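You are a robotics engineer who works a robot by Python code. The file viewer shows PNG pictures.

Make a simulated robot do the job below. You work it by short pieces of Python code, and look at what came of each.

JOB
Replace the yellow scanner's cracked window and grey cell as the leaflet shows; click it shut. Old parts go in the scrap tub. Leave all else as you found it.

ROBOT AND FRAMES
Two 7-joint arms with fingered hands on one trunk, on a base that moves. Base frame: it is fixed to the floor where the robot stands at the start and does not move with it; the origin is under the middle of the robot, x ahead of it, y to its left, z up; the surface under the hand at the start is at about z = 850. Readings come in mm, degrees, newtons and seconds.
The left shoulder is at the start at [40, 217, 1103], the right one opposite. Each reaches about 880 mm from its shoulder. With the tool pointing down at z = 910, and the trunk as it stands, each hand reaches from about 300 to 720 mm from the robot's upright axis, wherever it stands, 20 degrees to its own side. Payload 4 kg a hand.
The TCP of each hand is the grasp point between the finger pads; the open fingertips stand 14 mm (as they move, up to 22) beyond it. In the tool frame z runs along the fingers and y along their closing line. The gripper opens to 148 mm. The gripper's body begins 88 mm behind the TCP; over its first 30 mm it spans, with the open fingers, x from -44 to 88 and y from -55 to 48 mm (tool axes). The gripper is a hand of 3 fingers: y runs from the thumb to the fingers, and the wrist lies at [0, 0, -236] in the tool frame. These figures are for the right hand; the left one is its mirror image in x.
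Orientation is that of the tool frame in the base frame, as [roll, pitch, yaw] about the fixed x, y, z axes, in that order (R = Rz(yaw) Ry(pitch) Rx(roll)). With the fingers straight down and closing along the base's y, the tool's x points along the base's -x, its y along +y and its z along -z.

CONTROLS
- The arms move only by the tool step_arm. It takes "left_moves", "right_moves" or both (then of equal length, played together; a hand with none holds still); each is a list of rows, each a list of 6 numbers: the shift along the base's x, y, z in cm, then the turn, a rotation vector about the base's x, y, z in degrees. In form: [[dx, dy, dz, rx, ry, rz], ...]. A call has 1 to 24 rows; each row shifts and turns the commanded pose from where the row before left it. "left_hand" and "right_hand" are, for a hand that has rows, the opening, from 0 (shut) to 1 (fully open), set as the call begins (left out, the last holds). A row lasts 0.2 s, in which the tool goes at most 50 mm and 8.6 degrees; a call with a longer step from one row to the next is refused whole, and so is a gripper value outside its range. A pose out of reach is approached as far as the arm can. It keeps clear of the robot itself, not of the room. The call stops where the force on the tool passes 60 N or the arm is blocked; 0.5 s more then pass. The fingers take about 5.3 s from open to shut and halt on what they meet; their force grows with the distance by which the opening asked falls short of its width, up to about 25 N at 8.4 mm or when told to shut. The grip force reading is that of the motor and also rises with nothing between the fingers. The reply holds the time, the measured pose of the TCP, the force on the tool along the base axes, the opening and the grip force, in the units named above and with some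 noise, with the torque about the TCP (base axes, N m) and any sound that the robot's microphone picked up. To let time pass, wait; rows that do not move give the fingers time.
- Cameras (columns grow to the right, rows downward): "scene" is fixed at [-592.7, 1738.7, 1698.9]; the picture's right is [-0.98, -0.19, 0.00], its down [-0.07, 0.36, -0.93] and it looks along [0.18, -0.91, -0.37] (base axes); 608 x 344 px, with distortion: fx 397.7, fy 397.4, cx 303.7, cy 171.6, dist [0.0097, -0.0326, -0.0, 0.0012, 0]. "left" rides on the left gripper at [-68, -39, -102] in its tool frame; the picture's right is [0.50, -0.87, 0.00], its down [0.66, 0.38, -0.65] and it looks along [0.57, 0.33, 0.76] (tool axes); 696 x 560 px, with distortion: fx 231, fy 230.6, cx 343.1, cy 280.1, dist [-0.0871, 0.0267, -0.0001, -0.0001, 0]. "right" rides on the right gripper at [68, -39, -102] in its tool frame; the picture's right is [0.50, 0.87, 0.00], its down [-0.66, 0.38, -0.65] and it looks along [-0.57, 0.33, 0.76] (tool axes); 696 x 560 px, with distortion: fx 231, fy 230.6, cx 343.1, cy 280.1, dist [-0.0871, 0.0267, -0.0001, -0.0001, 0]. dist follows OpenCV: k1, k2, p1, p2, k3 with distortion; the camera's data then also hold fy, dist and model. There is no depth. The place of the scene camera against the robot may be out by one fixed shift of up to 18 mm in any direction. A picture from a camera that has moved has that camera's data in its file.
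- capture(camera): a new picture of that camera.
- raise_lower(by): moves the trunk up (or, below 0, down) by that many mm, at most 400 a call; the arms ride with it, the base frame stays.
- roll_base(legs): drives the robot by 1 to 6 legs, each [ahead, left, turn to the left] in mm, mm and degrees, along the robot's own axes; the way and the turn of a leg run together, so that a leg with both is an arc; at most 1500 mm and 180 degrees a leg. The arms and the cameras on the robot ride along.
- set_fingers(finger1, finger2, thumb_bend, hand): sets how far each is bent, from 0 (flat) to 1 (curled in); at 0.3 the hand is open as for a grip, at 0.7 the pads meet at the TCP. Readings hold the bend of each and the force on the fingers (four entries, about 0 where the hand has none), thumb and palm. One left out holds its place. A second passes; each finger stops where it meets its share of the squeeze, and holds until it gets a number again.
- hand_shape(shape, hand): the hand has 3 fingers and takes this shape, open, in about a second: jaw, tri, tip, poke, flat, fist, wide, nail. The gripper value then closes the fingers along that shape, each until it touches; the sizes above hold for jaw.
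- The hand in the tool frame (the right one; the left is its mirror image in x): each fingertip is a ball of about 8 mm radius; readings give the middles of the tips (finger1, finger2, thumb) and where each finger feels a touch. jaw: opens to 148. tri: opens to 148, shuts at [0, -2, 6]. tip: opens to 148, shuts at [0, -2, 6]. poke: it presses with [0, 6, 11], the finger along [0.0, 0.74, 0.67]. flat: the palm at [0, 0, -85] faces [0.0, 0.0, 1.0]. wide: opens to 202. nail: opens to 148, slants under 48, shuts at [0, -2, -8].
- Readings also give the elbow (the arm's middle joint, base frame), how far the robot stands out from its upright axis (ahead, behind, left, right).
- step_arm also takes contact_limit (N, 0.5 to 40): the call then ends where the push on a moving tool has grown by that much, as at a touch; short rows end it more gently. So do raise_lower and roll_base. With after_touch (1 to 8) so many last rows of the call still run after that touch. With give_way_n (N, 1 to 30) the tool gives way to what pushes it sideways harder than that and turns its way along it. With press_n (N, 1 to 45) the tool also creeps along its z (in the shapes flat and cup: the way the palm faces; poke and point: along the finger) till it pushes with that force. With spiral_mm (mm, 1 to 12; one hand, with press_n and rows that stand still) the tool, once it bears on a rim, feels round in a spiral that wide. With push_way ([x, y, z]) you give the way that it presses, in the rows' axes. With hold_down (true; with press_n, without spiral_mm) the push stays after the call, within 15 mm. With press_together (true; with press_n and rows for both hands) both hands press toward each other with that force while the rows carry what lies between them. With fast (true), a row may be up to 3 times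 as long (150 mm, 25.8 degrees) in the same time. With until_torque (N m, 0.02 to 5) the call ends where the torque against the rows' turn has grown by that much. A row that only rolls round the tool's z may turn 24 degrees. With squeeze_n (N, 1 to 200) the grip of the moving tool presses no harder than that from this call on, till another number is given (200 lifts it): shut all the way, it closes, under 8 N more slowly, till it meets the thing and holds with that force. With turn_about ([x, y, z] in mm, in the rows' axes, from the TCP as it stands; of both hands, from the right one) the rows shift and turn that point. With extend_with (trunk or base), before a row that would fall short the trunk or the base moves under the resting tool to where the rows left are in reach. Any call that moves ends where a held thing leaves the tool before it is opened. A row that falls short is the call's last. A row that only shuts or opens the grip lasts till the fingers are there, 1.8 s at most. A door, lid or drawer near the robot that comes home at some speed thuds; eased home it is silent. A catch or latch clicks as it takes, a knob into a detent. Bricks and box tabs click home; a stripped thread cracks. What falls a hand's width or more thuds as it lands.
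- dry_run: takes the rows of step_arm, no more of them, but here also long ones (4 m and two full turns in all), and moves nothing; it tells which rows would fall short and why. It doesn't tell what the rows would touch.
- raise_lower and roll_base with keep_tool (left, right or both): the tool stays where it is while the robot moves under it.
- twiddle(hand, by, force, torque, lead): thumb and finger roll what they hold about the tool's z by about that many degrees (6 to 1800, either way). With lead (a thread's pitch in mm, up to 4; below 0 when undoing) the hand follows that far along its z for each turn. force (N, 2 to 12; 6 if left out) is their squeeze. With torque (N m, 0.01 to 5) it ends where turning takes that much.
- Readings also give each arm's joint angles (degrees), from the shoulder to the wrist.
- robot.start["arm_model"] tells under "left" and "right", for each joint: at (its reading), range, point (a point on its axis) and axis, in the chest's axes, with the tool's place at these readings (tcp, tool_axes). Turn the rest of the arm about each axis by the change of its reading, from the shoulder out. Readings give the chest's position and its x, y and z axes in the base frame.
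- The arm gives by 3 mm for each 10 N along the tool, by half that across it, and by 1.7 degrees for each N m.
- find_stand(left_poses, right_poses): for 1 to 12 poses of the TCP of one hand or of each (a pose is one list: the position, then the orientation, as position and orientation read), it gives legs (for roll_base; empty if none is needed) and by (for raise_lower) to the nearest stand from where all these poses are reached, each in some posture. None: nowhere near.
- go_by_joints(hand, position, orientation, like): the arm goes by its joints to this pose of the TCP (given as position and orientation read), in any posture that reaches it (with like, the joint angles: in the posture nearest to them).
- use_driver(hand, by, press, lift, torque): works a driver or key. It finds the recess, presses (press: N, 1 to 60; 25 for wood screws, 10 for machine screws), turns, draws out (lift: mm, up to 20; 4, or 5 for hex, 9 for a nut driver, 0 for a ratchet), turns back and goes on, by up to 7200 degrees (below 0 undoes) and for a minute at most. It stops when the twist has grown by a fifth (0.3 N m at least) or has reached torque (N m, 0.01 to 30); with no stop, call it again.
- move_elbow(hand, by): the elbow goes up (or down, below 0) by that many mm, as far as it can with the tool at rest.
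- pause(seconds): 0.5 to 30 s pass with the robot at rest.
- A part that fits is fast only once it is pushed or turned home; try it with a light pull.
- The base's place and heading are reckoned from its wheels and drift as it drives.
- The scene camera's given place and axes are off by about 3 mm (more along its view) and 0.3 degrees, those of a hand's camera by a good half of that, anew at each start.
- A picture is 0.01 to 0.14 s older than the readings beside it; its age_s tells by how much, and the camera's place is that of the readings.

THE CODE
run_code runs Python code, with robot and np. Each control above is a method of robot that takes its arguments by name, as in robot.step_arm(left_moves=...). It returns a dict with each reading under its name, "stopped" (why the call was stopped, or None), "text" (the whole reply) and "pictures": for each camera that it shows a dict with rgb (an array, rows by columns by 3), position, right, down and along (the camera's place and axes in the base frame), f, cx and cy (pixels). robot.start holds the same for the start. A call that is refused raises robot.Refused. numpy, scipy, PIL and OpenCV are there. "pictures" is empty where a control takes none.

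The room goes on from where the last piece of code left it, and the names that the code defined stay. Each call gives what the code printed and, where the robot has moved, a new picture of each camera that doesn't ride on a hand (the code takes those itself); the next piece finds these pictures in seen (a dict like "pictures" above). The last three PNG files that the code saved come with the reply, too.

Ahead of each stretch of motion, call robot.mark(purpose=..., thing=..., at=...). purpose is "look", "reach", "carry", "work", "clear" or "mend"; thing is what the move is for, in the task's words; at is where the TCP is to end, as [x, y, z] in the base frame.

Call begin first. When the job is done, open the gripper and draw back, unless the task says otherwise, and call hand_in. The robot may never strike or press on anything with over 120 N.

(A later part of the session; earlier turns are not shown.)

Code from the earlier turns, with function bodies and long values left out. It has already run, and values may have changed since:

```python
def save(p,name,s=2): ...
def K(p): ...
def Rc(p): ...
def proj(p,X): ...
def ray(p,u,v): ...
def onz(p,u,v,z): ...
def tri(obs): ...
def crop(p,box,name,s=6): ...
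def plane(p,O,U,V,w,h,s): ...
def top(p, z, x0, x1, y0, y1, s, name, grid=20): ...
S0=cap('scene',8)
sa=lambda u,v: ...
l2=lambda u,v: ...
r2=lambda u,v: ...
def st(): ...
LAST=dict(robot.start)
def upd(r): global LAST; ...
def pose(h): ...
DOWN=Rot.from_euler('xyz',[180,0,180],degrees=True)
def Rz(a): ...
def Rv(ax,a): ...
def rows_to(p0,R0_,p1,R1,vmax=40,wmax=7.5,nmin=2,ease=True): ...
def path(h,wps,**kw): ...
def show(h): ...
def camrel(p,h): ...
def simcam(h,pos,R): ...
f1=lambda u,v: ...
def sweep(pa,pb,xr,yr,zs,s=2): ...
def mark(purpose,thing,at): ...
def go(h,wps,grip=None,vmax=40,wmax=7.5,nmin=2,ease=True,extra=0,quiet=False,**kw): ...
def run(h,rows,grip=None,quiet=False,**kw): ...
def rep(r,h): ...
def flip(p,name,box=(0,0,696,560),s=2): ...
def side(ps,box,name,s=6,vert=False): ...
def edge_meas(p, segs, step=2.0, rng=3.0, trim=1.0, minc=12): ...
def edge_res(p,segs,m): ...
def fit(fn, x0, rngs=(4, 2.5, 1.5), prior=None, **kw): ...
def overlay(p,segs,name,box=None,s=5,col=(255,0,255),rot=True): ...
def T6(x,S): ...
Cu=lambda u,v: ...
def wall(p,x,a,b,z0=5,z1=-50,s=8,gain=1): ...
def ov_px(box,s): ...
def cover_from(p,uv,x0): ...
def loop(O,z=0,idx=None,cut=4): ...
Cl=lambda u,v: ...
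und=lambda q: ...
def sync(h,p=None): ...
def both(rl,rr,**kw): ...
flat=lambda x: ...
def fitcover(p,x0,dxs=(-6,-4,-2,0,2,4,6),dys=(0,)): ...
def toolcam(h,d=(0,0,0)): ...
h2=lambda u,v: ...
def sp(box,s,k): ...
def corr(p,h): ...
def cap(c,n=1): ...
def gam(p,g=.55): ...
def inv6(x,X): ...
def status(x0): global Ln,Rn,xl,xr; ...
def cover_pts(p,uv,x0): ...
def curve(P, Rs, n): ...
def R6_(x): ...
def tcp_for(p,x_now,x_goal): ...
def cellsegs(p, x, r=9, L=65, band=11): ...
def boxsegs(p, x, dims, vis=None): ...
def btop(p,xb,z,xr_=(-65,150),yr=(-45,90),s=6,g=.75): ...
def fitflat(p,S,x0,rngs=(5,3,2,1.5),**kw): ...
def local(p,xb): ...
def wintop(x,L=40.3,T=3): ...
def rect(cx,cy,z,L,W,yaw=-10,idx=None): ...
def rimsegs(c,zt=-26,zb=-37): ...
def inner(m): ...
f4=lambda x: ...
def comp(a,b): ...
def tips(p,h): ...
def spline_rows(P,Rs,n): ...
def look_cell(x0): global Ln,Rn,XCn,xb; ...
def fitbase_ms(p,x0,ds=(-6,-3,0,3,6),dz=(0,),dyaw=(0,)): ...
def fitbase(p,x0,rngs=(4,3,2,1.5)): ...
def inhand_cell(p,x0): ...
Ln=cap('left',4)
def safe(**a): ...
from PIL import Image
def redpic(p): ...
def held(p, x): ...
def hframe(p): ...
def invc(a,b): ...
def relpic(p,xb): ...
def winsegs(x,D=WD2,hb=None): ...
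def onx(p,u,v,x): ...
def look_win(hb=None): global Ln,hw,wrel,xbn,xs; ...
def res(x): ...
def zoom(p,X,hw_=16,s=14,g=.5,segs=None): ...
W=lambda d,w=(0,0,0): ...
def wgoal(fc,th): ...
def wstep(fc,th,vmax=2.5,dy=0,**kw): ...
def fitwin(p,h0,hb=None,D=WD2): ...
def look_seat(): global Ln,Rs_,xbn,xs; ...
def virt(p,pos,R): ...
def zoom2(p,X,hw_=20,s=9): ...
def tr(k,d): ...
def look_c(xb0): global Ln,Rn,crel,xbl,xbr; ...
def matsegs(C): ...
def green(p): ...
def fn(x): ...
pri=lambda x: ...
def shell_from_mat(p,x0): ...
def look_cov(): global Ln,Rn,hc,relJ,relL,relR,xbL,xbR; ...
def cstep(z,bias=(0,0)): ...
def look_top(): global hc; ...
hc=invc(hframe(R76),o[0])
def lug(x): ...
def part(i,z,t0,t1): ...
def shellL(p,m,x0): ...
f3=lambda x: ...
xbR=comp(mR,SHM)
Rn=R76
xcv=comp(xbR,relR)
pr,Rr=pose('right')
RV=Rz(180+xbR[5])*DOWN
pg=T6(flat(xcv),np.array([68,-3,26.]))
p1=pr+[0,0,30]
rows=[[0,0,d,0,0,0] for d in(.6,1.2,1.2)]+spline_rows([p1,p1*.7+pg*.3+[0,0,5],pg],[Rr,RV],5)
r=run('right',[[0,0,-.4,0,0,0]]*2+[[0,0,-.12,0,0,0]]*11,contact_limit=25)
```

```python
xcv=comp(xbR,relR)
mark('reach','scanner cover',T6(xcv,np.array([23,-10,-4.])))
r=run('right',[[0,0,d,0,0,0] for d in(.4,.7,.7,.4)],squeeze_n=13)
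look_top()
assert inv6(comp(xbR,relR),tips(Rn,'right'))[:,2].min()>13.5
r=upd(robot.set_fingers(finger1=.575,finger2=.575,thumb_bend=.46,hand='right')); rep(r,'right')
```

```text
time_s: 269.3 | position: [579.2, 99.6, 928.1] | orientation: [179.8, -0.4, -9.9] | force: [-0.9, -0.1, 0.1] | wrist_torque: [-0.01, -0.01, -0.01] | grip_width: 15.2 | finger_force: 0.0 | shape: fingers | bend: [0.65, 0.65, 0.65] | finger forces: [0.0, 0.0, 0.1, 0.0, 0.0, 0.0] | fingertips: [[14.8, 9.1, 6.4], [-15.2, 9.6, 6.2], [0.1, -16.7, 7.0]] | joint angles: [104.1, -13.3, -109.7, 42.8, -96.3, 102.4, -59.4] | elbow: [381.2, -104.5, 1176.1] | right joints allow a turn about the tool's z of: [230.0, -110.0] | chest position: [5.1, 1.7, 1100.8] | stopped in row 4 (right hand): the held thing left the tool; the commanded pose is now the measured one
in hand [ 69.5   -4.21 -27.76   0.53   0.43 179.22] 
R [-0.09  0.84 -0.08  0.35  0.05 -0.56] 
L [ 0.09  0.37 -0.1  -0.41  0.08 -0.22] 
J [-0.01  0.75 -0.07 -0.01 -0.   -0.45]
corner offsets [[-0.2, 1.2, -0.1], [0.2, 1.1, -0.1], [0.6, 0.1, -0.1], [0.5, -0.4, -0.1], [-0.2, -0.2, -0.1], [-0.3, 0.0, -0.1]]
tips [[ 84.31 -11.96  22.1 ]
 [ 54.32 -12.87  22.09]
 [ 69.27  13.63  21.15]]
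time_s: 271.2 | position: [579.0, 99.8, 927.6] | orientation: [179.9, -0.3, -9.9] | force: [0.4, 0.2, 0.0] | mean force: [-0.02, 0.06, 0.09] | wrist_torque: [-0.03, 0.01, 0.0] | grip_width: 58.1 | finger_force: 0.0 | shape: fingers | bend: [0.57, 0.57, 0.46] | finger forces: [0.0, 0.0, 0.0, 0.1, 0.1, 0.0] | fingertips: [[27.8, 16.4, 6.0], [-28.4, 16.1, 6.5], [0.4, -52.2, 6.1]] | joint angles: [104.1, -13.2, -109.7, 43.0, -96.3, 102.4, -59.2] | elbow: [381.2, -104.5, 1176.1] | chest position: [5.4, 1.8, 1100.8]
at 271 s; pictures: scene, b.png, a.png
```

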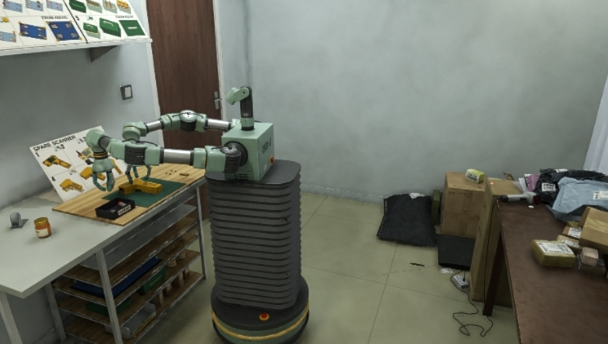

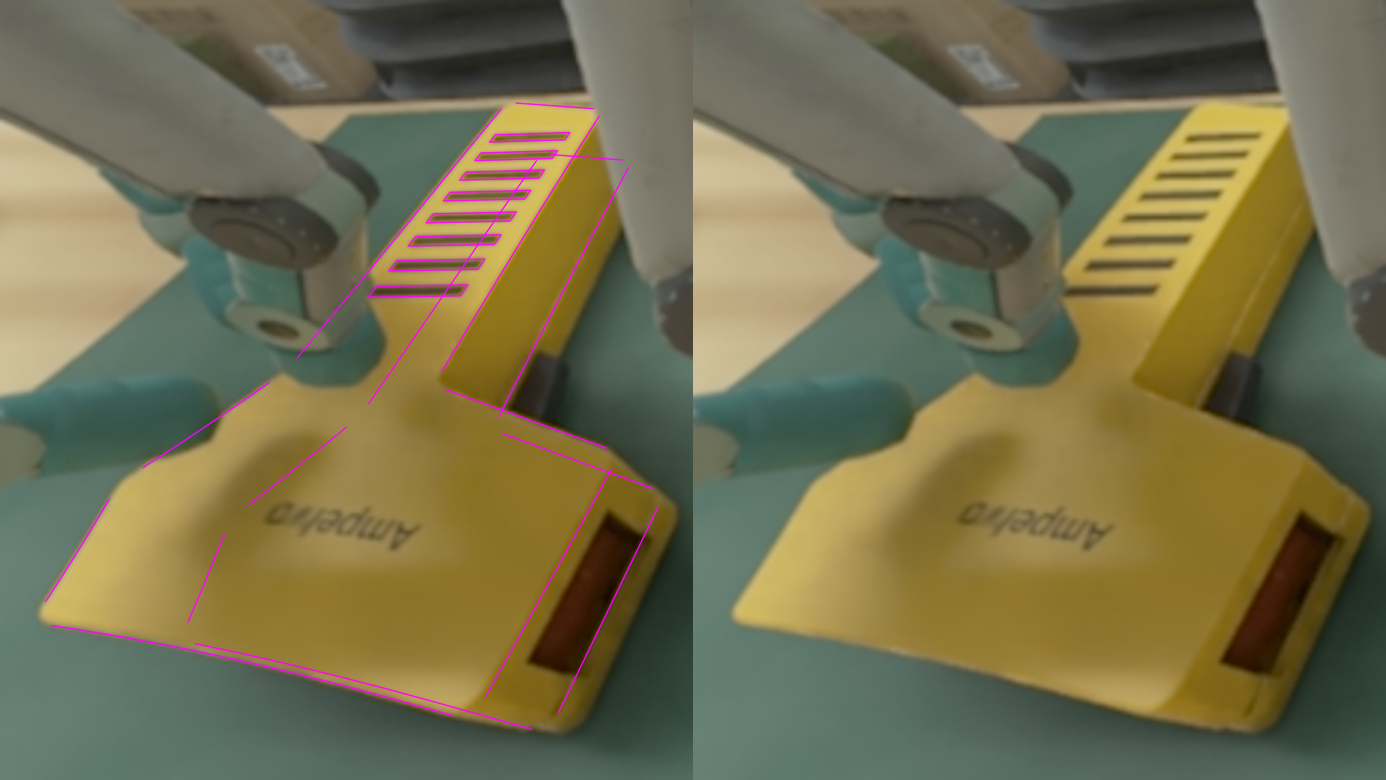

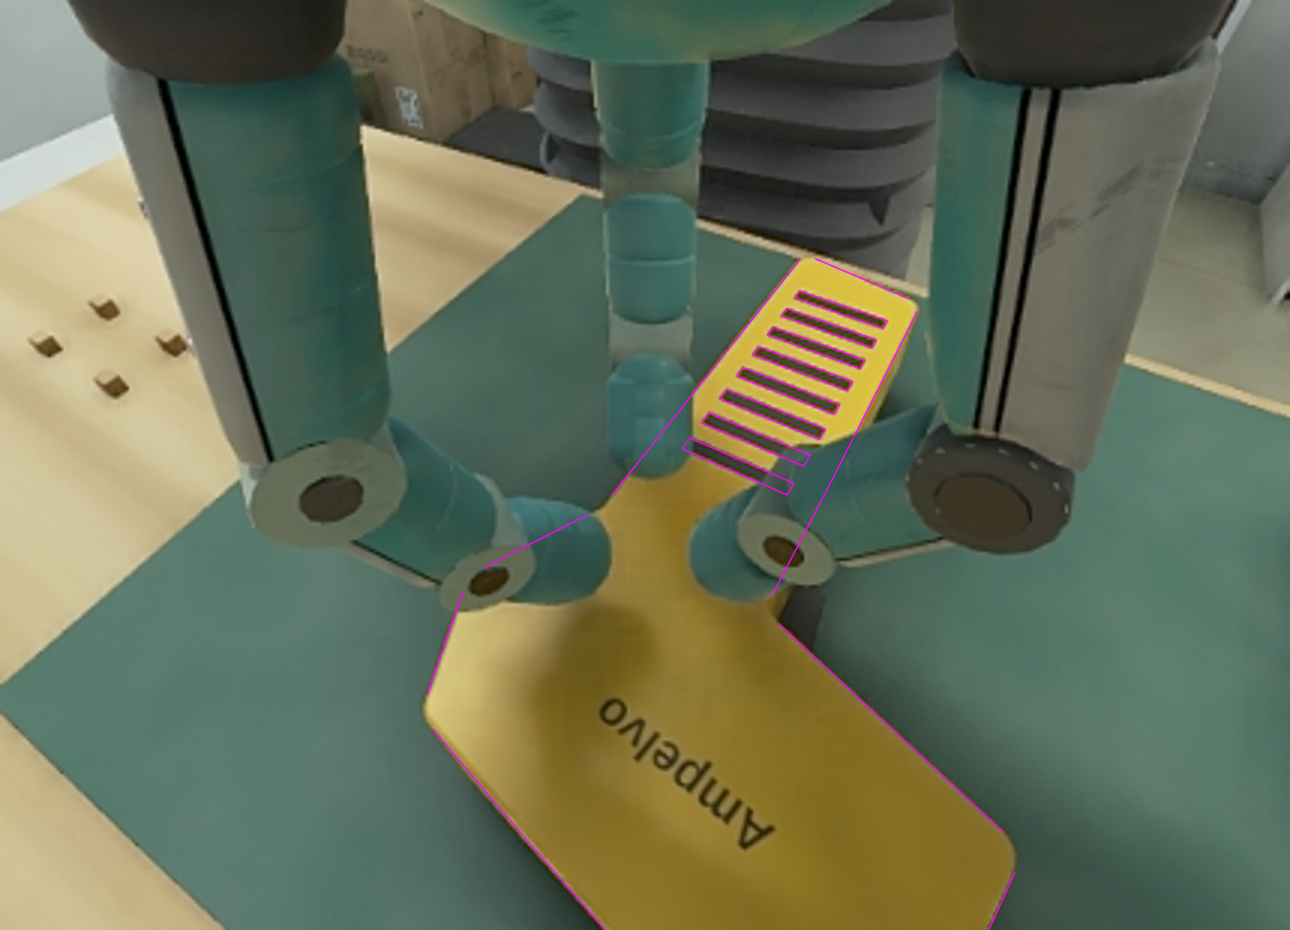

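```python
Rn=cap('right',4); o=fitcover(Rn,comp(xbR,relR),dxs=(-2,0,2)); xcv=flat(o[0]); sync('right',Rn); pr,Rr=pose('right'); RCv=Rz(180+xcv[5])*DOWN
P=[pr]+[T6(xcv,np.array(q,float)) for q in([33,-14,27],[21.5,-17,20],[21.5,-17,8])]
r=safe(right_moves=spline_rows(P,[Rr,RCv],7)); rep(r,'right')
Rn=cap('right',6); o=fitcover(Rn,xcv,dxs=(-3,0,3),dys=(-3,0,3)); print(o); xcv=o[0]; t=inv6(xcv,tips(Rn,'right')); t0=inv6(xcv,Rn['tcp']); print(t,t0)
assert o[2]>450 and abs(t0[1]+17)<3.5 and abs(t0[0]-21.5)<4
Rs_=R6_(flat(xcv)); dz=-10.5-t[:,2].mean(); dy=-27.8-t[:2,1].mean(); dx=22.5-t0[0]
r=run('right',[W([dx*.5,0,dz*.4]),W([dx*.5,dy*.2,dz*.4]),W([0,dy*.5,dz*.2]),W([0,dy*.3,0])])
r=upd(robot.set_fingers(thumb_bend=.605,hand='right')); rep(r,'right')
look_top()
```

```text
time_s: 273.2 | position: [528.4, 92.7, 909.7] | orientation: [-179.7, -0.3, -10.4] | force: [0.2, 0.5, -0.4] | wrist_torque: [-0.01, -0.01, 0.01] | grip_width: 58.1 | finger_force: 0.1 | shape: fingers | bend: [0.57, 0.57, 0.46] | finger forces: [0.1, 0.0, 0.0, 0.1, 0.0, 0.0] | fingertips: [[27.8, 16.4, 6.0], [-28.4, 16.1, 6.5], [0.4, -52.2, 6.1]] | joint angles: [104.7, -5.5, -106.7, 66.4, -98.2, 95.1, -40.3] | elbow: [391.0, -151.2, 1186.3] | right joints allow a turn about the tool's z of: [220.0, -130.0] | chest position: [5.3, 1.5, 1100.8]
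(array([509.28, 116.55, 898.21,  -0.24,   0.13, -10.68]), 0.1963766554922638, 567)
[[ 49.16 -34.88   2.64]
 [ -7.04 -34.71   1.78]
 [ 21.59  33.65   2.95]] [ 21.28 -18.6    8.6 ]
time_s: 275.4 | position: [531.8, 101.3, 895.2] | orientation: [-179.7, -0.3, -10.4] | force: [-0.1, -0.3, 0.6] | wrist_torque: [-0.04, 0.0, 0.01] | grip_width: 58.4 | finger_force: 0.2 | shape: fingers | bend: [0.57, 0.57, 0.46] | finger forces: [0.5, 0.1, 0.0, 0.0, 0.1, 0.1] | fingertips: [[27.2, 16.1, 6.8], [-28.4, 16.1, 6.5], [0.4, -52.2, 6.1]] | touch: [[26.7, 9.5, 6.0], -, -] | joint angles: [103.2, -7.1, -107.2, 63.8, -98.5, 94.5, -40.8] | elbow: [390.1, -144.4, 1175.4] | right joints allow a turn about the tool's z of: [220.0, -130.0] | chest position: [5.3, 1.6, 1100.8]
time_s: 276.7 | position: [532.3, 102.3, 897.0] | orientation: [-179.9, -0.3, -10.3] | force: [-0.6, 0.3, 1.7] | mean force: [-0.13, 0.14, 0.54] | wrist_torque: [-0.05, -0.04, 0.01] | grip_width: 46.4 | finger_force: 10.2 | shape: fingers | bend: [0.55, 0.56, 0.56] | finger forces: [5.2, 5.1, 0.1, 0.0, 10.1, 0.0] | fingertips: [[28.7, 18.8, 7.1], [-28.0, 18.0, 6.9], [0.2, -35.5, 7.1]] | touch: [[29.0, 12.0, 7.1], [-28.1, 12.5, 7.3], [-0.4, -29.9, 6.4]] | joint angles: [103.3, -7.2, -107.3, 63.7, -98.5, 94.6, -41.0] | elbow: [392.6, -140.6, 1176.3] | chest position: [5.1, 1.7, 1100.9]
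in hand [  22.98   -8.33    3.5    -0.      0.31 -179.63] 
R [-0.05 -0.67 -0.25  0.07  0.1   0.1 ] 
L [-0.45 -1.99 -0.53  0.13  0.01  0.18] 
J [-0.12 -0.67 -0.23 -0.54  0.01  0.16]
corner offsets [[-0.1, -1.1, -0.0], [-0.2, -1.0, -0.4], [-0.3, -0.7, -1.0], [-0.3, -0.5, -0.9], [-0.1, -0.6, -0.0], [-0.0, -0.7, 0.1]]
tips [[ 51.57 -27.46 -10.32]
 [ -5.13 -26.3  -10.43]
 [ 23.41  27.02 -10.47]]
at 277 s; pictures: scene, b.png, a.png
```

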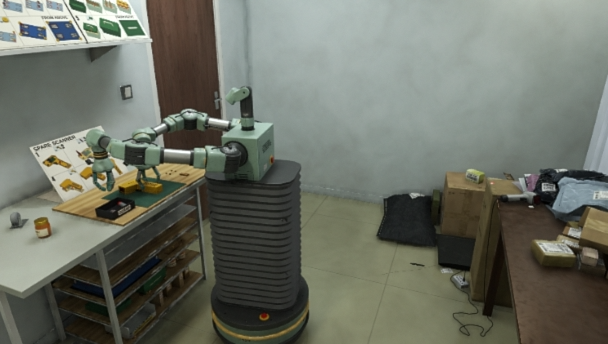

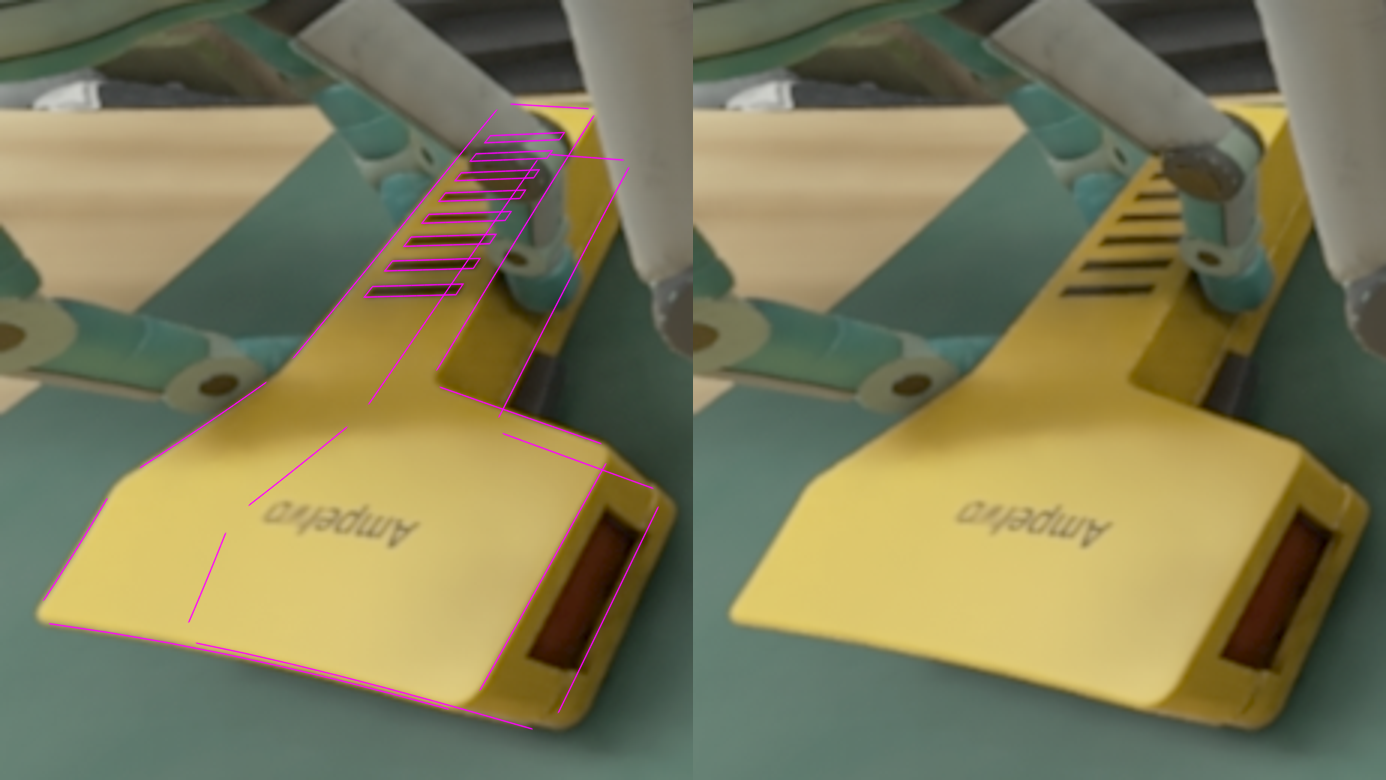

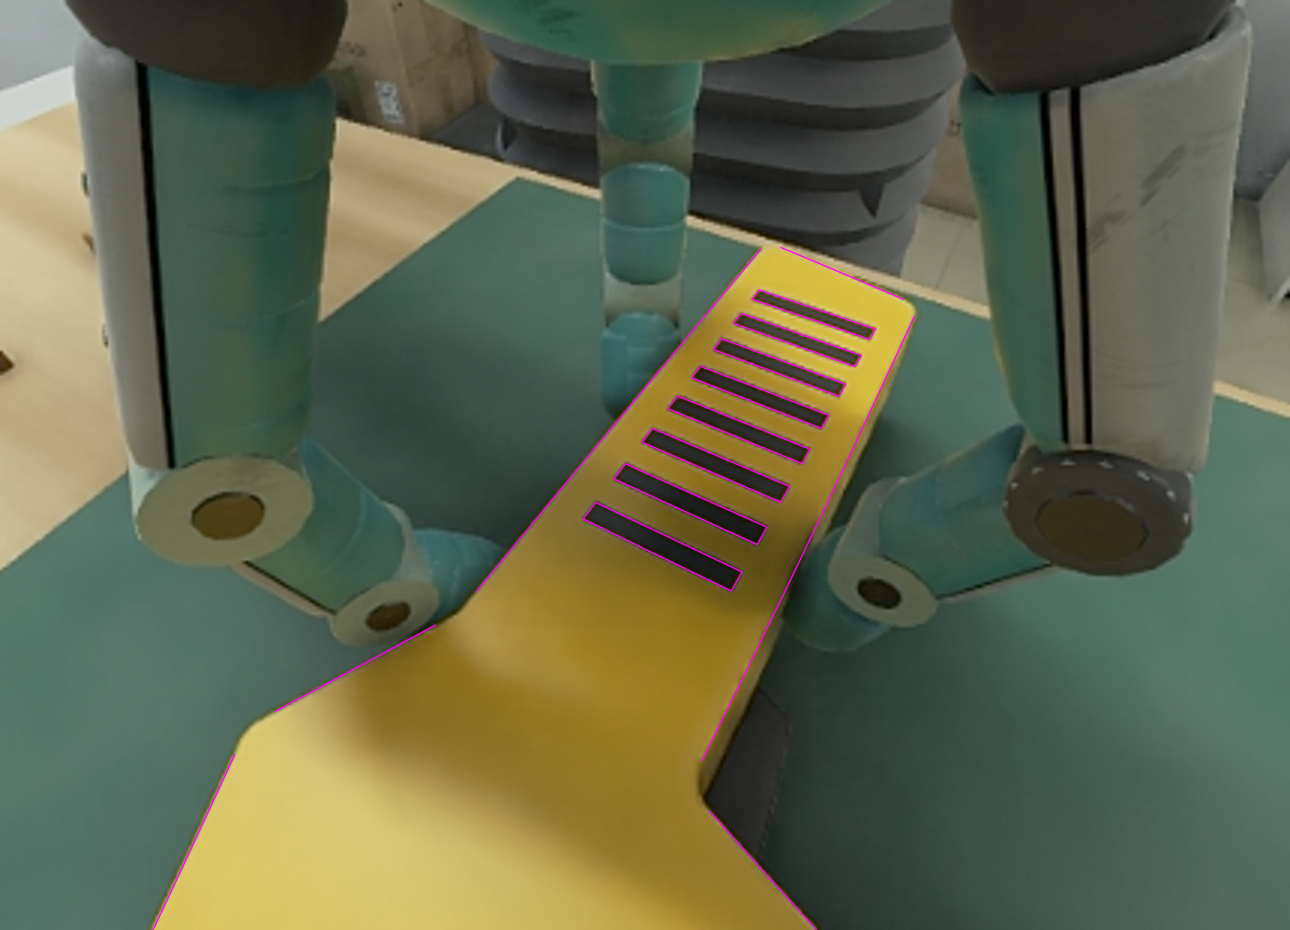

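```python
p0,_=pose('right'); mark('work','scanner cover',p0+[0,0,9]); L80=Ln
r=run('right',[[0,0,d,0,0,0] for d in(.15,.3,.3,.15)]+[[0]*6]*2)
look_cov()
Image.fromarray(np.hstack([overlay(gam(p,.55),np.zeros((0,2,3)),None,(460,110,600,370),5) for p in(L80,Ln)])).save('b.png')
```

```text
time_s: 278.2 | position: [530.7, 102.5, 902.8] | orientation: [-179.8, -0.2, -10.3] | force: [-0.4, -0.7, -1.4] | mean force: [-0.2, 0.06, -1.92] | wrist_torque: [-0.01, 0.05, 0.03] | grip_width: 46.5 | finger_force: 10.6 | shape: fingers | bend: [0.55, 0.56, 0.56] | finger forces: [5.1, 5.3, 0.0, 0.0, 10.4, 0.0] | fingertips: [[28.7, 18.8, 7.1], [-28.0, 18.0, 6.9], [0.2, -35.5, 7.1]] | touch: [[29.0, 11.9, 7.2], [-29.0, 11.9, 7.3], [-0.7, -30.3, 7.3]] | joint angles: [104.1, -7.0, -107.0, 63.9, -98.1, 95.2, -41.3] | elbow: [389.8, -141.2, 1180.6] | right joints allow a turn about the tool's z of: [220.0, -130.0] | chest position: [5.6, 1.7, 1100.8]
in hand [  22.75   -8.66    3.61    0.96    1.5  -179.86] 
R [-0.37 -0.97  7.34  1.11  1.33 -0.15] 
L [-0.51 -2.27  7.17  1.17  1.23 -0.02] 
J [-0.32 -0.98  7.43  1.14  1.35 -0.13]
corner offsets [[-1.0, -0.3, 8.4], [-0.8, -0.4, 9.1], [-0.7, -0.7, 7.0], [-0.8, -0.8, 5.5], [-1.0, -0.8, 4.1], [-1.0, -0.7, 4.6]]
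at 278 s; pictures: scene, a.png, b.png
```

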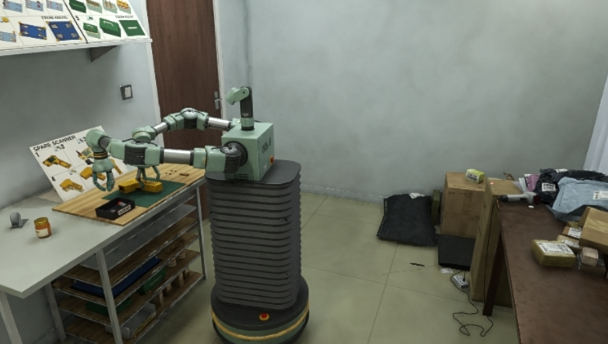

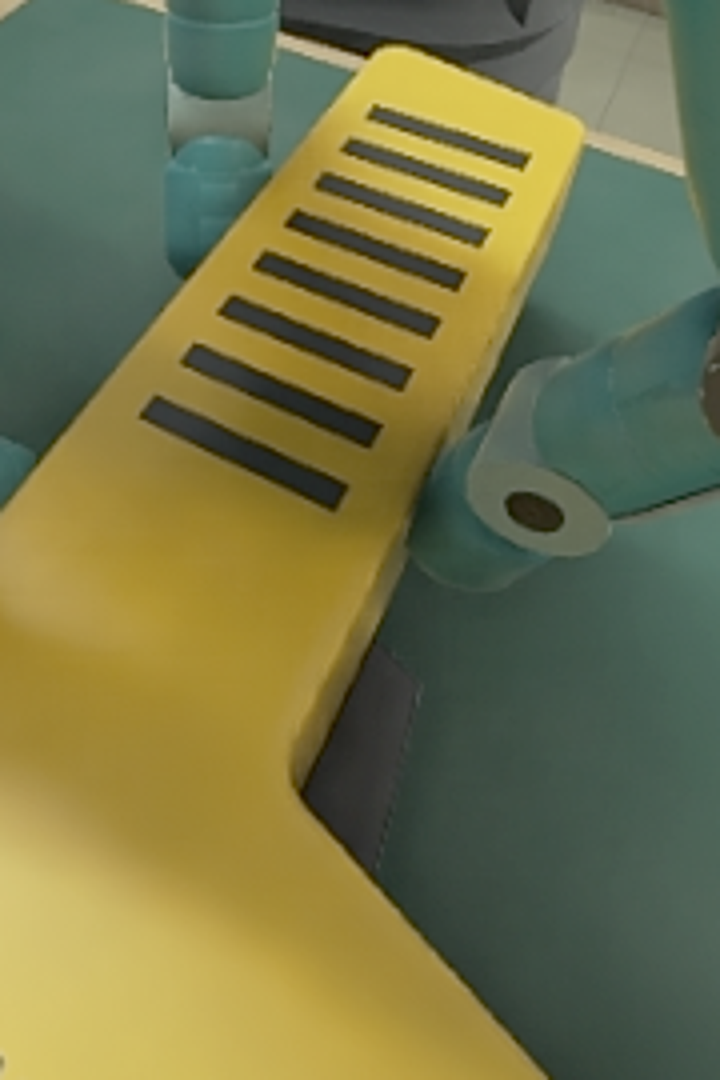

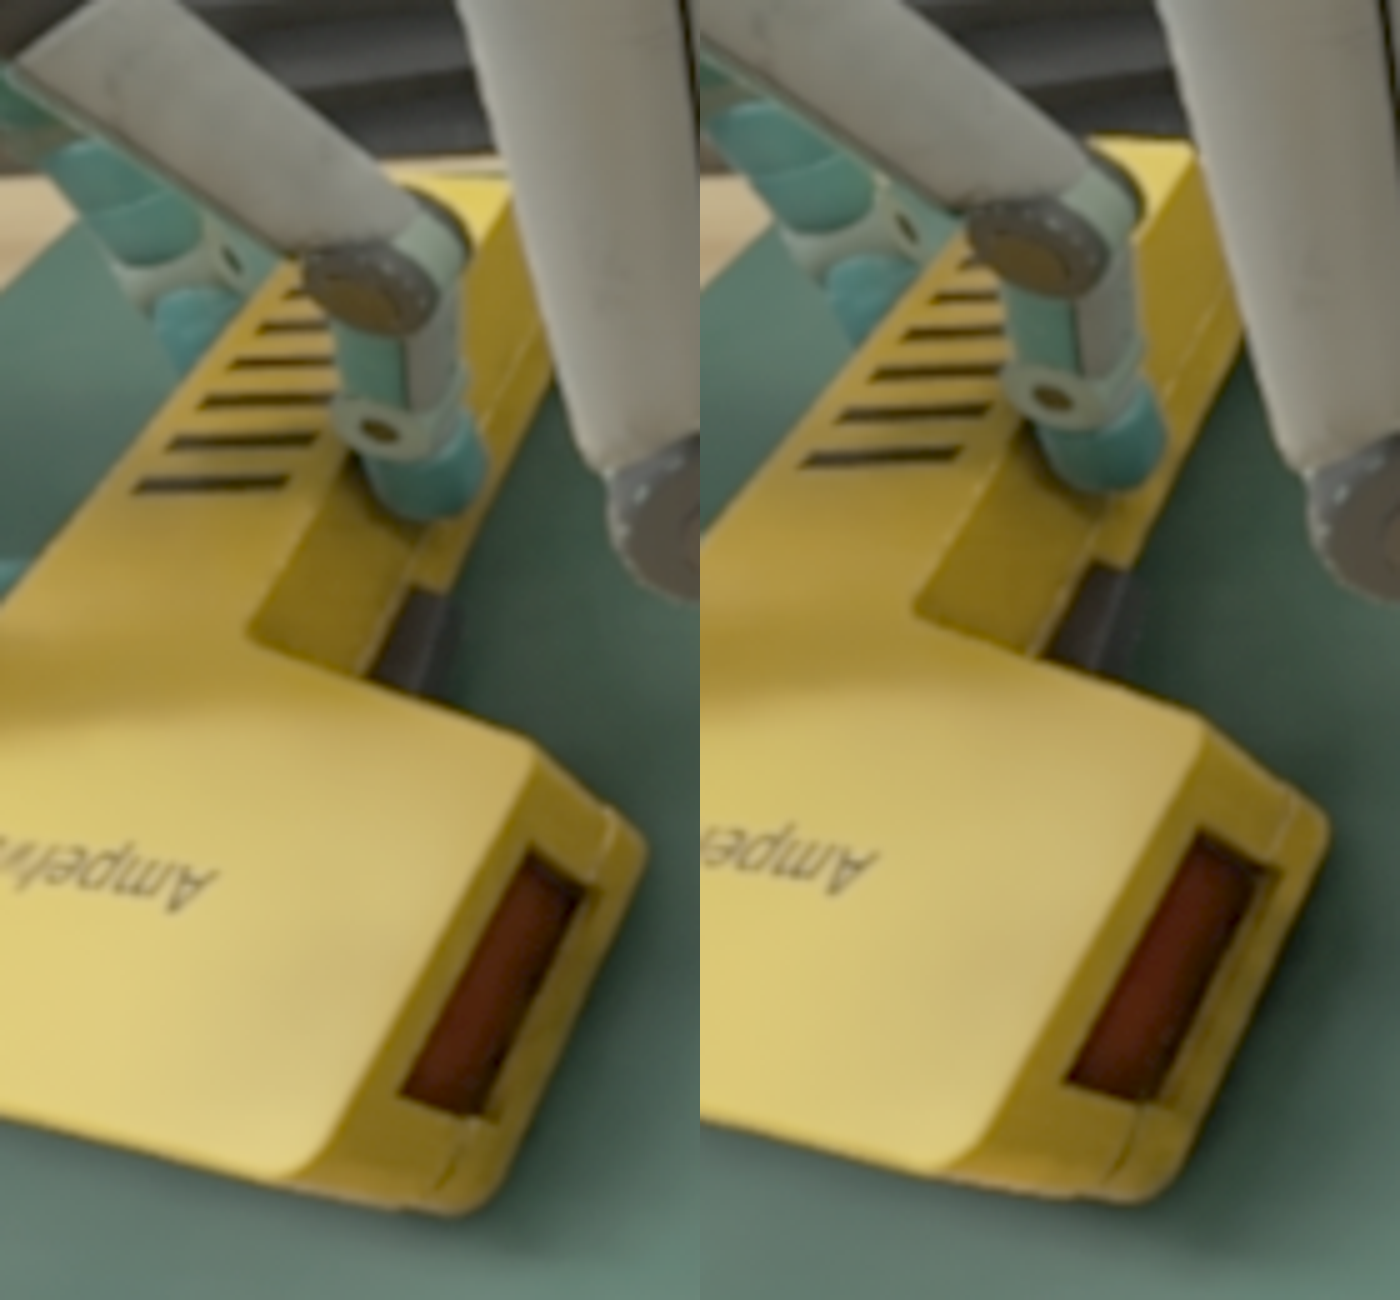

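```python
X0s=np.array([501,92.7,xbR[2],0,0,-.55]); sync('right',Rn); pr,Rr=pose('right')
pg,Rg=tcp_for(Rn,held(Rn,hc),X0s); mark('carry','yellow scanner',pg)
r=run('right',spline_rows([pr,(pr+pg)/2+[0,0,5],pg+[0,0,4.5]],[Rr,Rg],4))
r=run('right',[[0,0,-.15,0,0,0]]*2+[[0,0,-.1,0,0,0]]*4,contact_limit=3)
relR=invc(xbR,X0s); look_top()
```

```text
time_s: 279.5 | position: [524.1, 84.7, 902.8] | orientation: [179.0, -1.5, -1.0] | force: [-0.3, -0.5, -1.4] | wrist_torque: [-0.03, 0.03, 0.02] | grip_width: 46.5 | finger_force: 10.2 | shape: fingers | bend: [0.55, 0.56, 0.56] | finger forces: [5.0, 5.4, 0.0, 0.0, 10.4, 0.0] | fingertips: [[28.7, 18.8, 7.1], [-28.0, 18.0, 6.9], [0.2, -35.5, 7.1]] | touch: [[29.1, 11.5, 7.1], [-28.1, 11.9, 7.4], [-0.2, -30.5, 7.0]] | joint angles: [105.2, -4.2, -107.8, 70.5, -99.1, 93.8, -46.6] | elbow: [391.6, -161.7, 1190.2] | right joints allow a turn about the tool's z of: [240.0, -120.0] | chest position: [5.5, 1.7, 1100.8]
time_s: 281.1 | position: [523.2, 84.3, 897.3] | orientation: [178.9, -1.4, -1.0] | force: [-0.6, 0.2, -0.3] | wrist_torque: [-0.01, 0.05, 0.0] | grip_width: 46.5 | finger_force: 10.7 | shape: fingers | bend: [0.55, 0.56, 0.56] | finger forces: [5.2, 5.4, 0.0, 0.1, 10.3, 0.0] | fingertips: [[28.7, 18.8, 7.1], [-28.0, 18.0, 6.9], [0.2, -35.5, 7.1]] | touch: [[29.3, 11.2, 6.8], [-28.0, 12.9, 6.2], [0.5, -30.2, 6.6]] | joint angles: [104.6, -4.3, -107.9, 70.4, -99.3, 93.3, -46.3] | elbow: [392.0, -161.4, 1186.8] | right joints allow a turn about the tool's z of: [240.0, -120.0] | chest position: [5.4, 1.6, 1100.8]
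in hand [  22.8    -8.61    3.77    1.11    1.5  -179.83] 
R [ -5.86 -23.5   -0.52   0.02   0.12   9.28] 
L [ -6.59 -24.77  -0.9   -0.17   0.06   9.42] 
J [ -5.58 -23.34  -0.04   0.35  -0.05   9.39]
corner offsets [[-1.4, -32.3, -0.2], [-8.2, -31.8, 0.0], [-19.7, -10.3, 0.5], [-19.0, -1.2, 0.5], [-3.2, -3.4, -0.1], [-0.9, -7.8, -0.2]]
tips [[ 51.68 -27.74  -8.98]
 [ -5.   -26.8  -10.29]
 [ 23.35  26.62 -10.79]]
at 281 s; pictures: scene, b.png, a.png
```

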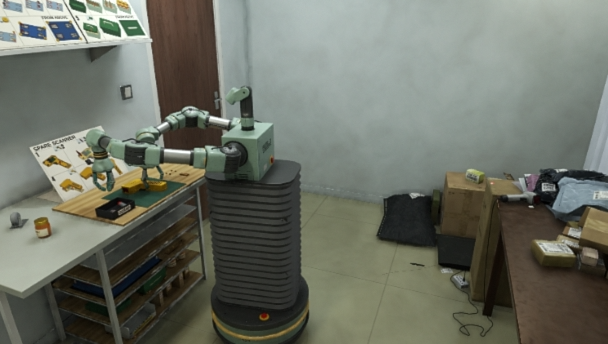

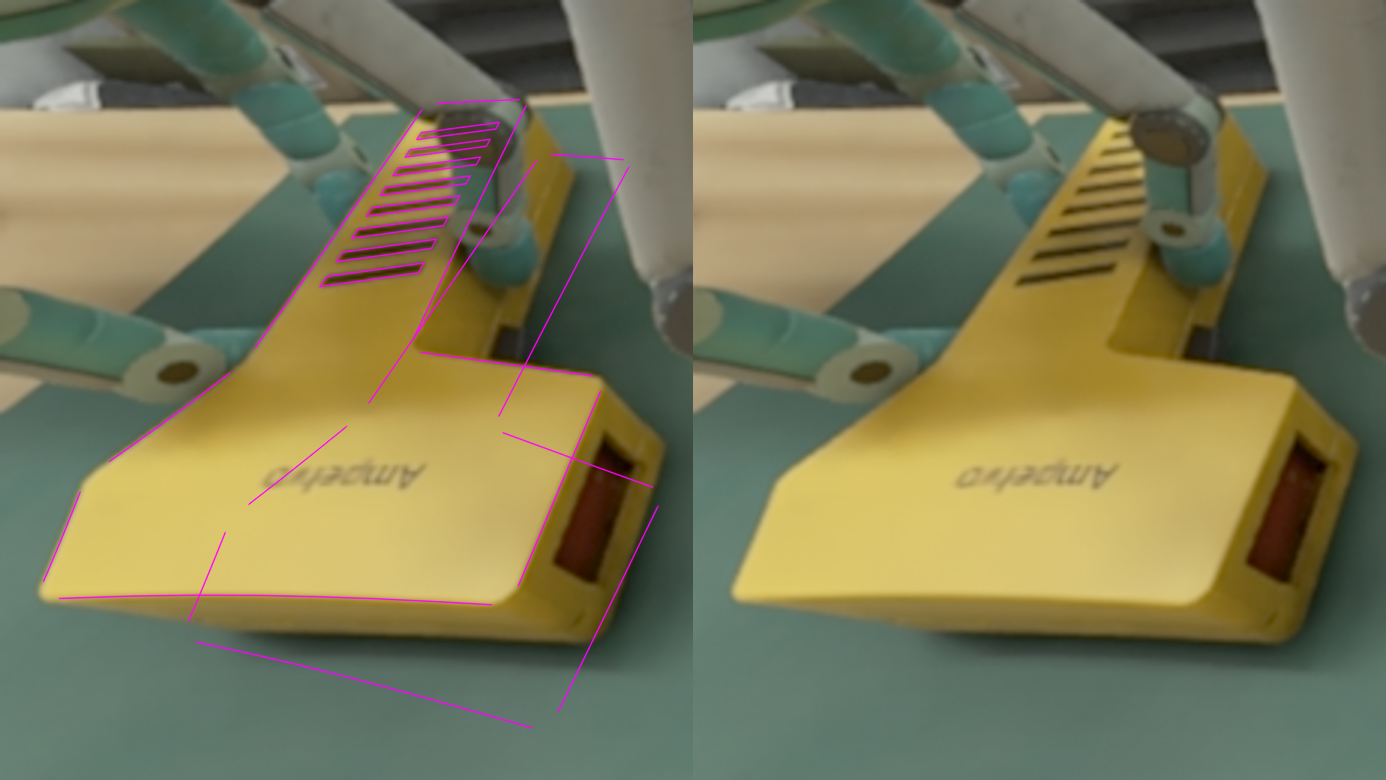

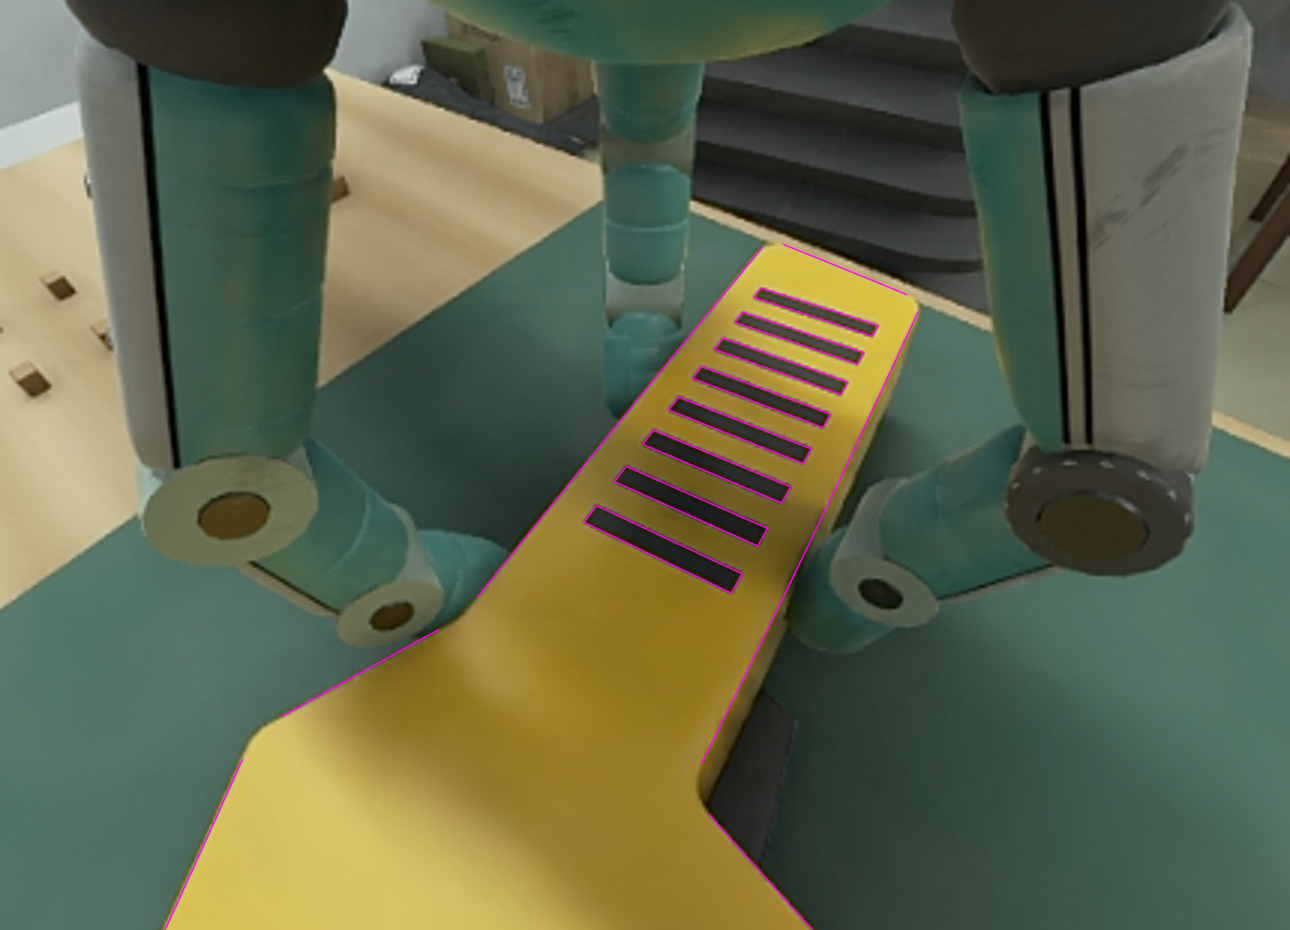

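```python
Rs_=R6_(flat(X0s)); mark('clear','yellow scanner',[480,-40,1020])
r=upd(robot.set_fingers(finger1=.555,finger2=.555,thumb_bend=.46,hand='right')); rep(r,'right')
assert LAST['right_fingertips'][2][1]<-48
r=run('right',[W([-1,-3,0]),W([-1,-3,.5]),W([0,-.5,4]),W([0,0,10]),W([0,0,16]),W([0,0,16])])
look_top()
```

```text
time_s: 282.3 | position: [524.3, 84.5, 895.3] | orientation: [179.0, -1.4, -1.0] | force: [-0.2, 0.0, 0.5] | mean force: [0.0, 0.0, 0.2] | wrist_torque: [-0.01, 0.01, -0.03] | grip_width: 62.2 | finger_force: 0.1 | shape: fingers | bend: [0.55, 0.55, 0.46] | finger forces: [0.0, 0.0, 0.0, 0.0, 0.0, 0.1] | fingertips: [[31.8, 18.0, 6.3], [-30.4, 17.6, 5.7], [-0.5, -52.8, 5.4]] | joint angles: [104.5, -4.3, -108.0, 70.5, -99.4, 93.1, -46.3] | elbow: [392.6, -160.6, 1183.1] | chest position: [5.3, 1.6, 1100.8]
time_s: 283.9 | position: [521.7, 77.7, 942.6] | orientation: [179.0, -1.4, -0.9] | force: [0.1, 0.5, -0.4] | wrist_torque: [-0.01, 0.04, 0.04] | grip_width: 62.2 | finger_force: 0.0 | shape: fingers | bend: [0.55, 0.55, 0.46] | finger forces: [0.1, 0.1, 0.1, 0.1, 0.0, 0.0] | fingertips: [[31.8, 18.0, 6.3], [-30.4, 17.6, 5.7], [-0.5, -52.8, 5.4]] | joint angles: [109.3, -3.0, -106.7, 70.9, -97.1, 96.9, -49.1] | elbow: [387.6, -170.5, 1214.3] | right joints allow a turn about the tool's z of: [250.0, -120.0] | chest position: [5.1, 1.6, 1100.8]
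in hand [  22.06  -19.28  -40.87    0.6     1.55 -178.96] 
R [ -5.66 -20.73  -0.39  -0.47   0.12  10.13] 
L [ -6.41 -22.4   -0.94  -0.32  -0.02  10.23] 
J [ -5.41 -20.68   0.12   0.28  -0.14  10.17]
corner offsets [[-0.8, -30.4, -0.1], [-8.1, -29.9, 0.1], [-20.8, -6.7, 0.7], [-20.1, 3.2, 0.8], [-2.9, 0.9, 0.3], [-0.4, -3.9, 0.2]]
tips [[ 52.22 -37.88  36.4 ]
 [ -9.96 -36.36  35.3 ]
 [ 21.2   33.5   35.72]]
at 284 s; pictures: scene, b.png, a.png
```

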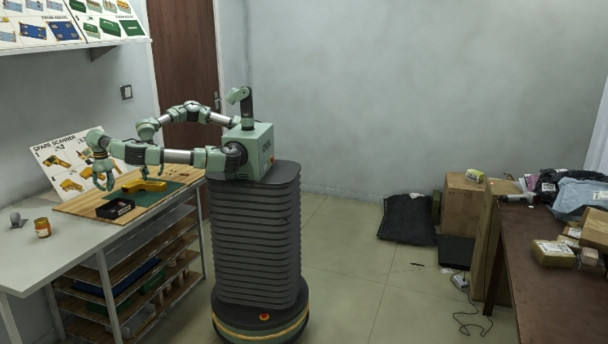

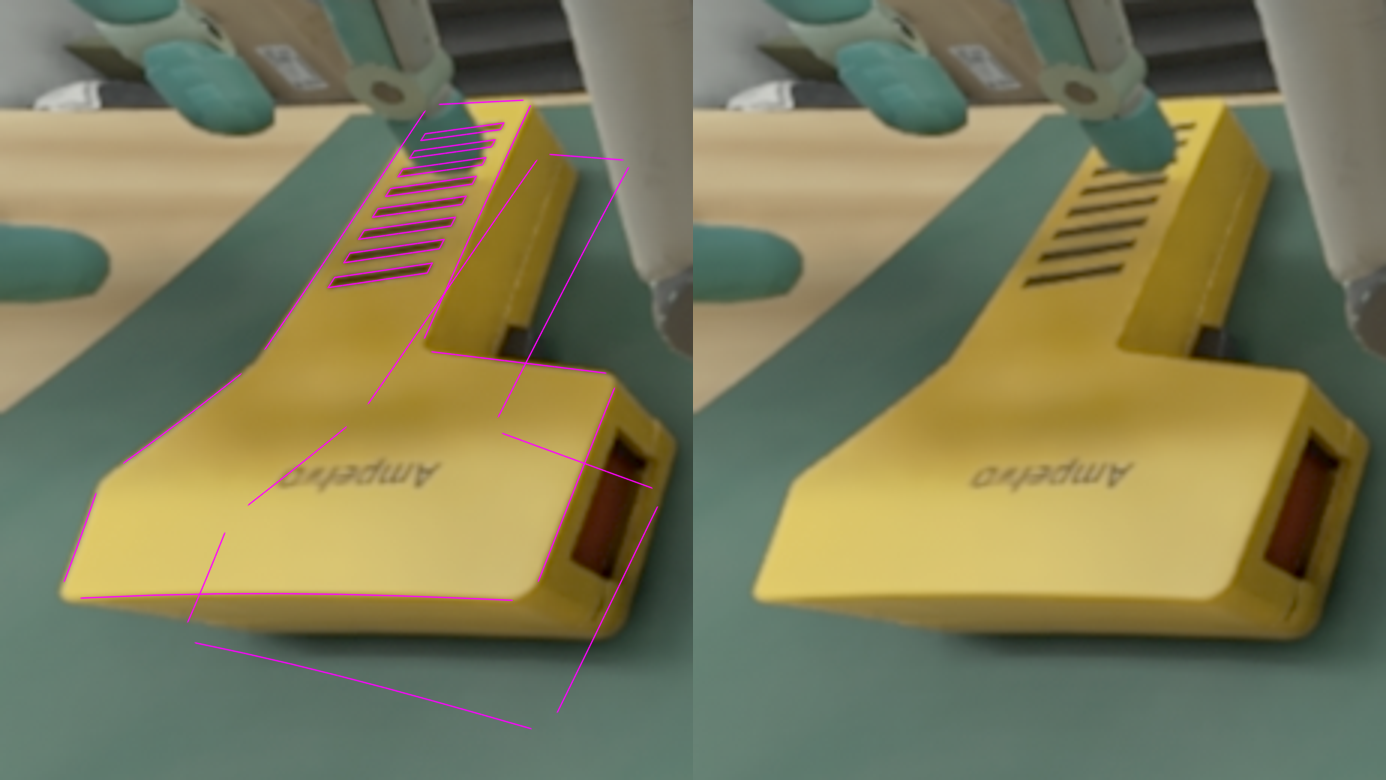

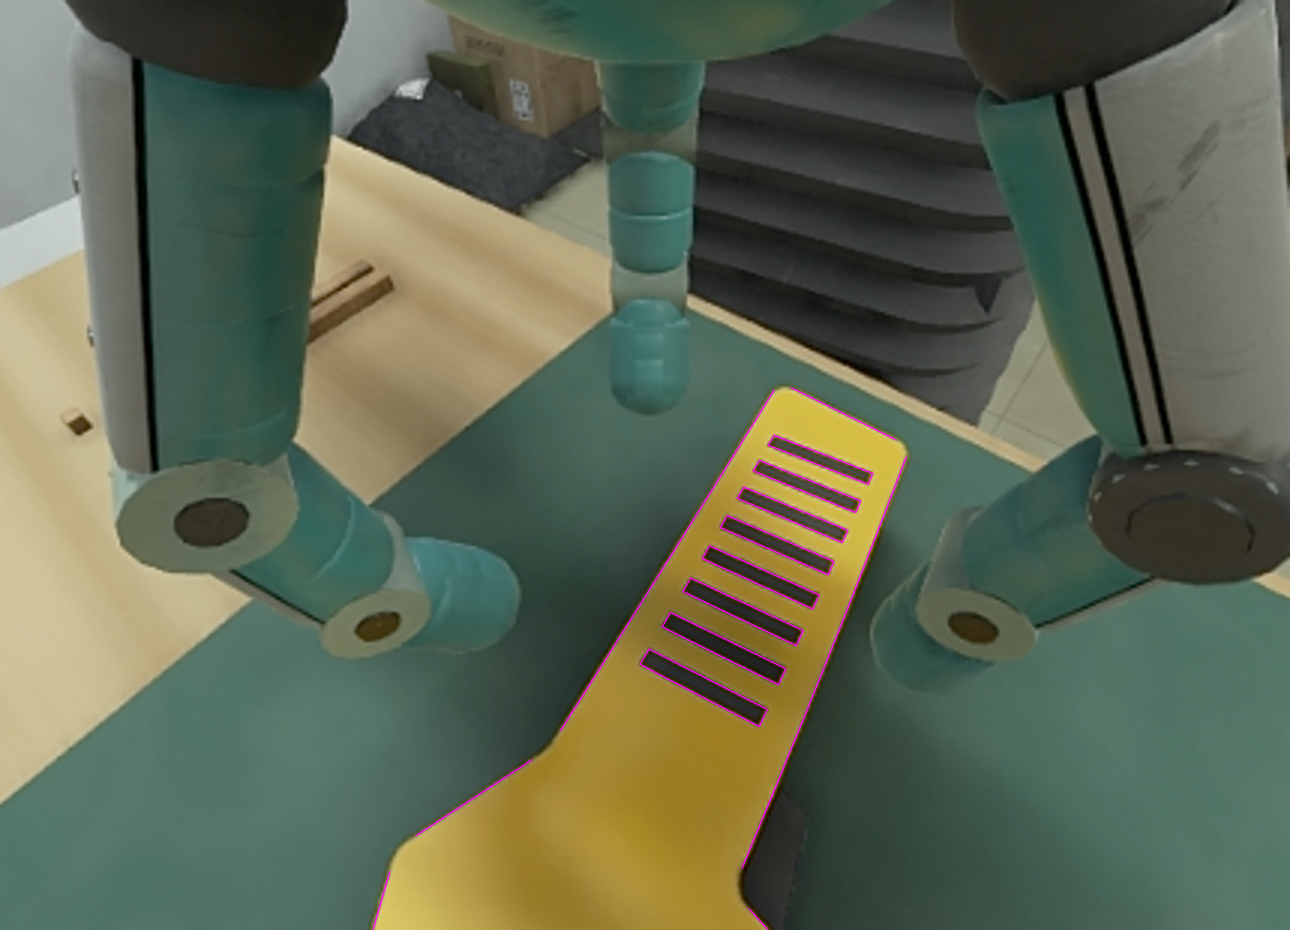

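```python
sync('right',Rn); sync('left',Ln); pr,Rr=pose('right'); pl,Rl=pose('left')
rr=spline_rows([pr,[510,45,985],[480,-40,1020]],[Rr,Rr],8)
rl=spline_rows([pl,[595,300,990],[540,330,1020]],[Rl,Rl],8)
r=safe(**both(rl+[[0]*6],rr+[[0]*6],left_hand=1.,right_hand=1.)); rep(r,'right'); rep(r,'left')
RF=cap('right',4); LF=cap('left',6); SF=cap('scene',4)
flip(gam(LF,.6),'a.png'); flip(gam(RF,.75),'b.png'); side([S0,SF],(0,100,230,260),'c.png',3)
```

```text
time_s: 286.8 | position: [479.0, -38.7, 1020.4] | orientation: [179.0, -1.4, -1.0] | force: [0.1, -0.6, -0.4] | wrist_torque: [-0.02, 0.0, -0.01] | grip_width: 147.6 | finger_force: 0.0 | shape: nail | bend: [0.3, 0.3, 0.3] | finger forces: [0.0, 0.0, 0.0, 0.0, 0.0, 0.1] | fingertips: [[70.9, 40.6, 5.9], [-70.3, 41.0, 5.2], [0.4, -83.0, 5.3]] | joint angles: [120.1, 16.1, -104.8, 93.0, -94.6, 101.2, -48.8] | elbow: [356.1, -290.3, 1273.7] | left joints allow a turn about the tool's z of: [90.0, -280.0] | right joints allow a turn about the tool's z of: [220.0, -120.0] | chest position: [4.7, 1.2, 1100.8]
time_s: 286.8 | position: [540.8, 329.7, 1021.0] | orientation: [-179.7, 0.3, -161.9] | force: [-0.4, 0.0, 0.5] | wrist_torque: [0.02, -0.04, 0.02] | grip_width: 147.8 | finger_force: 0.0 | shape: nail | bend: [0.3, 0.3, 0.3] | finger forces: [0.0, 0.0, 0.0, 0.0, 0.0, 0.0] | fingertips: [[-70.8, 40.1, 6.1], [70.9, 41.2, 5.9], [0.4, -81.8, 5.6]] | joint angles: [115.0, 46.2, -102.7, 81.6, -115.4, 120.5, -78.6] | elbow: [291.0, 459.9, 1212.7] | left joints allow a turn about the tool's z of: [90.0, -280.0] | right joints allow a turn about the tool's z of: [220.0, -120.0] | chest position: [4.7, 1.2, 1100.8]
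at 287 s; pictures: scene, a.png, b.png, c.png
```

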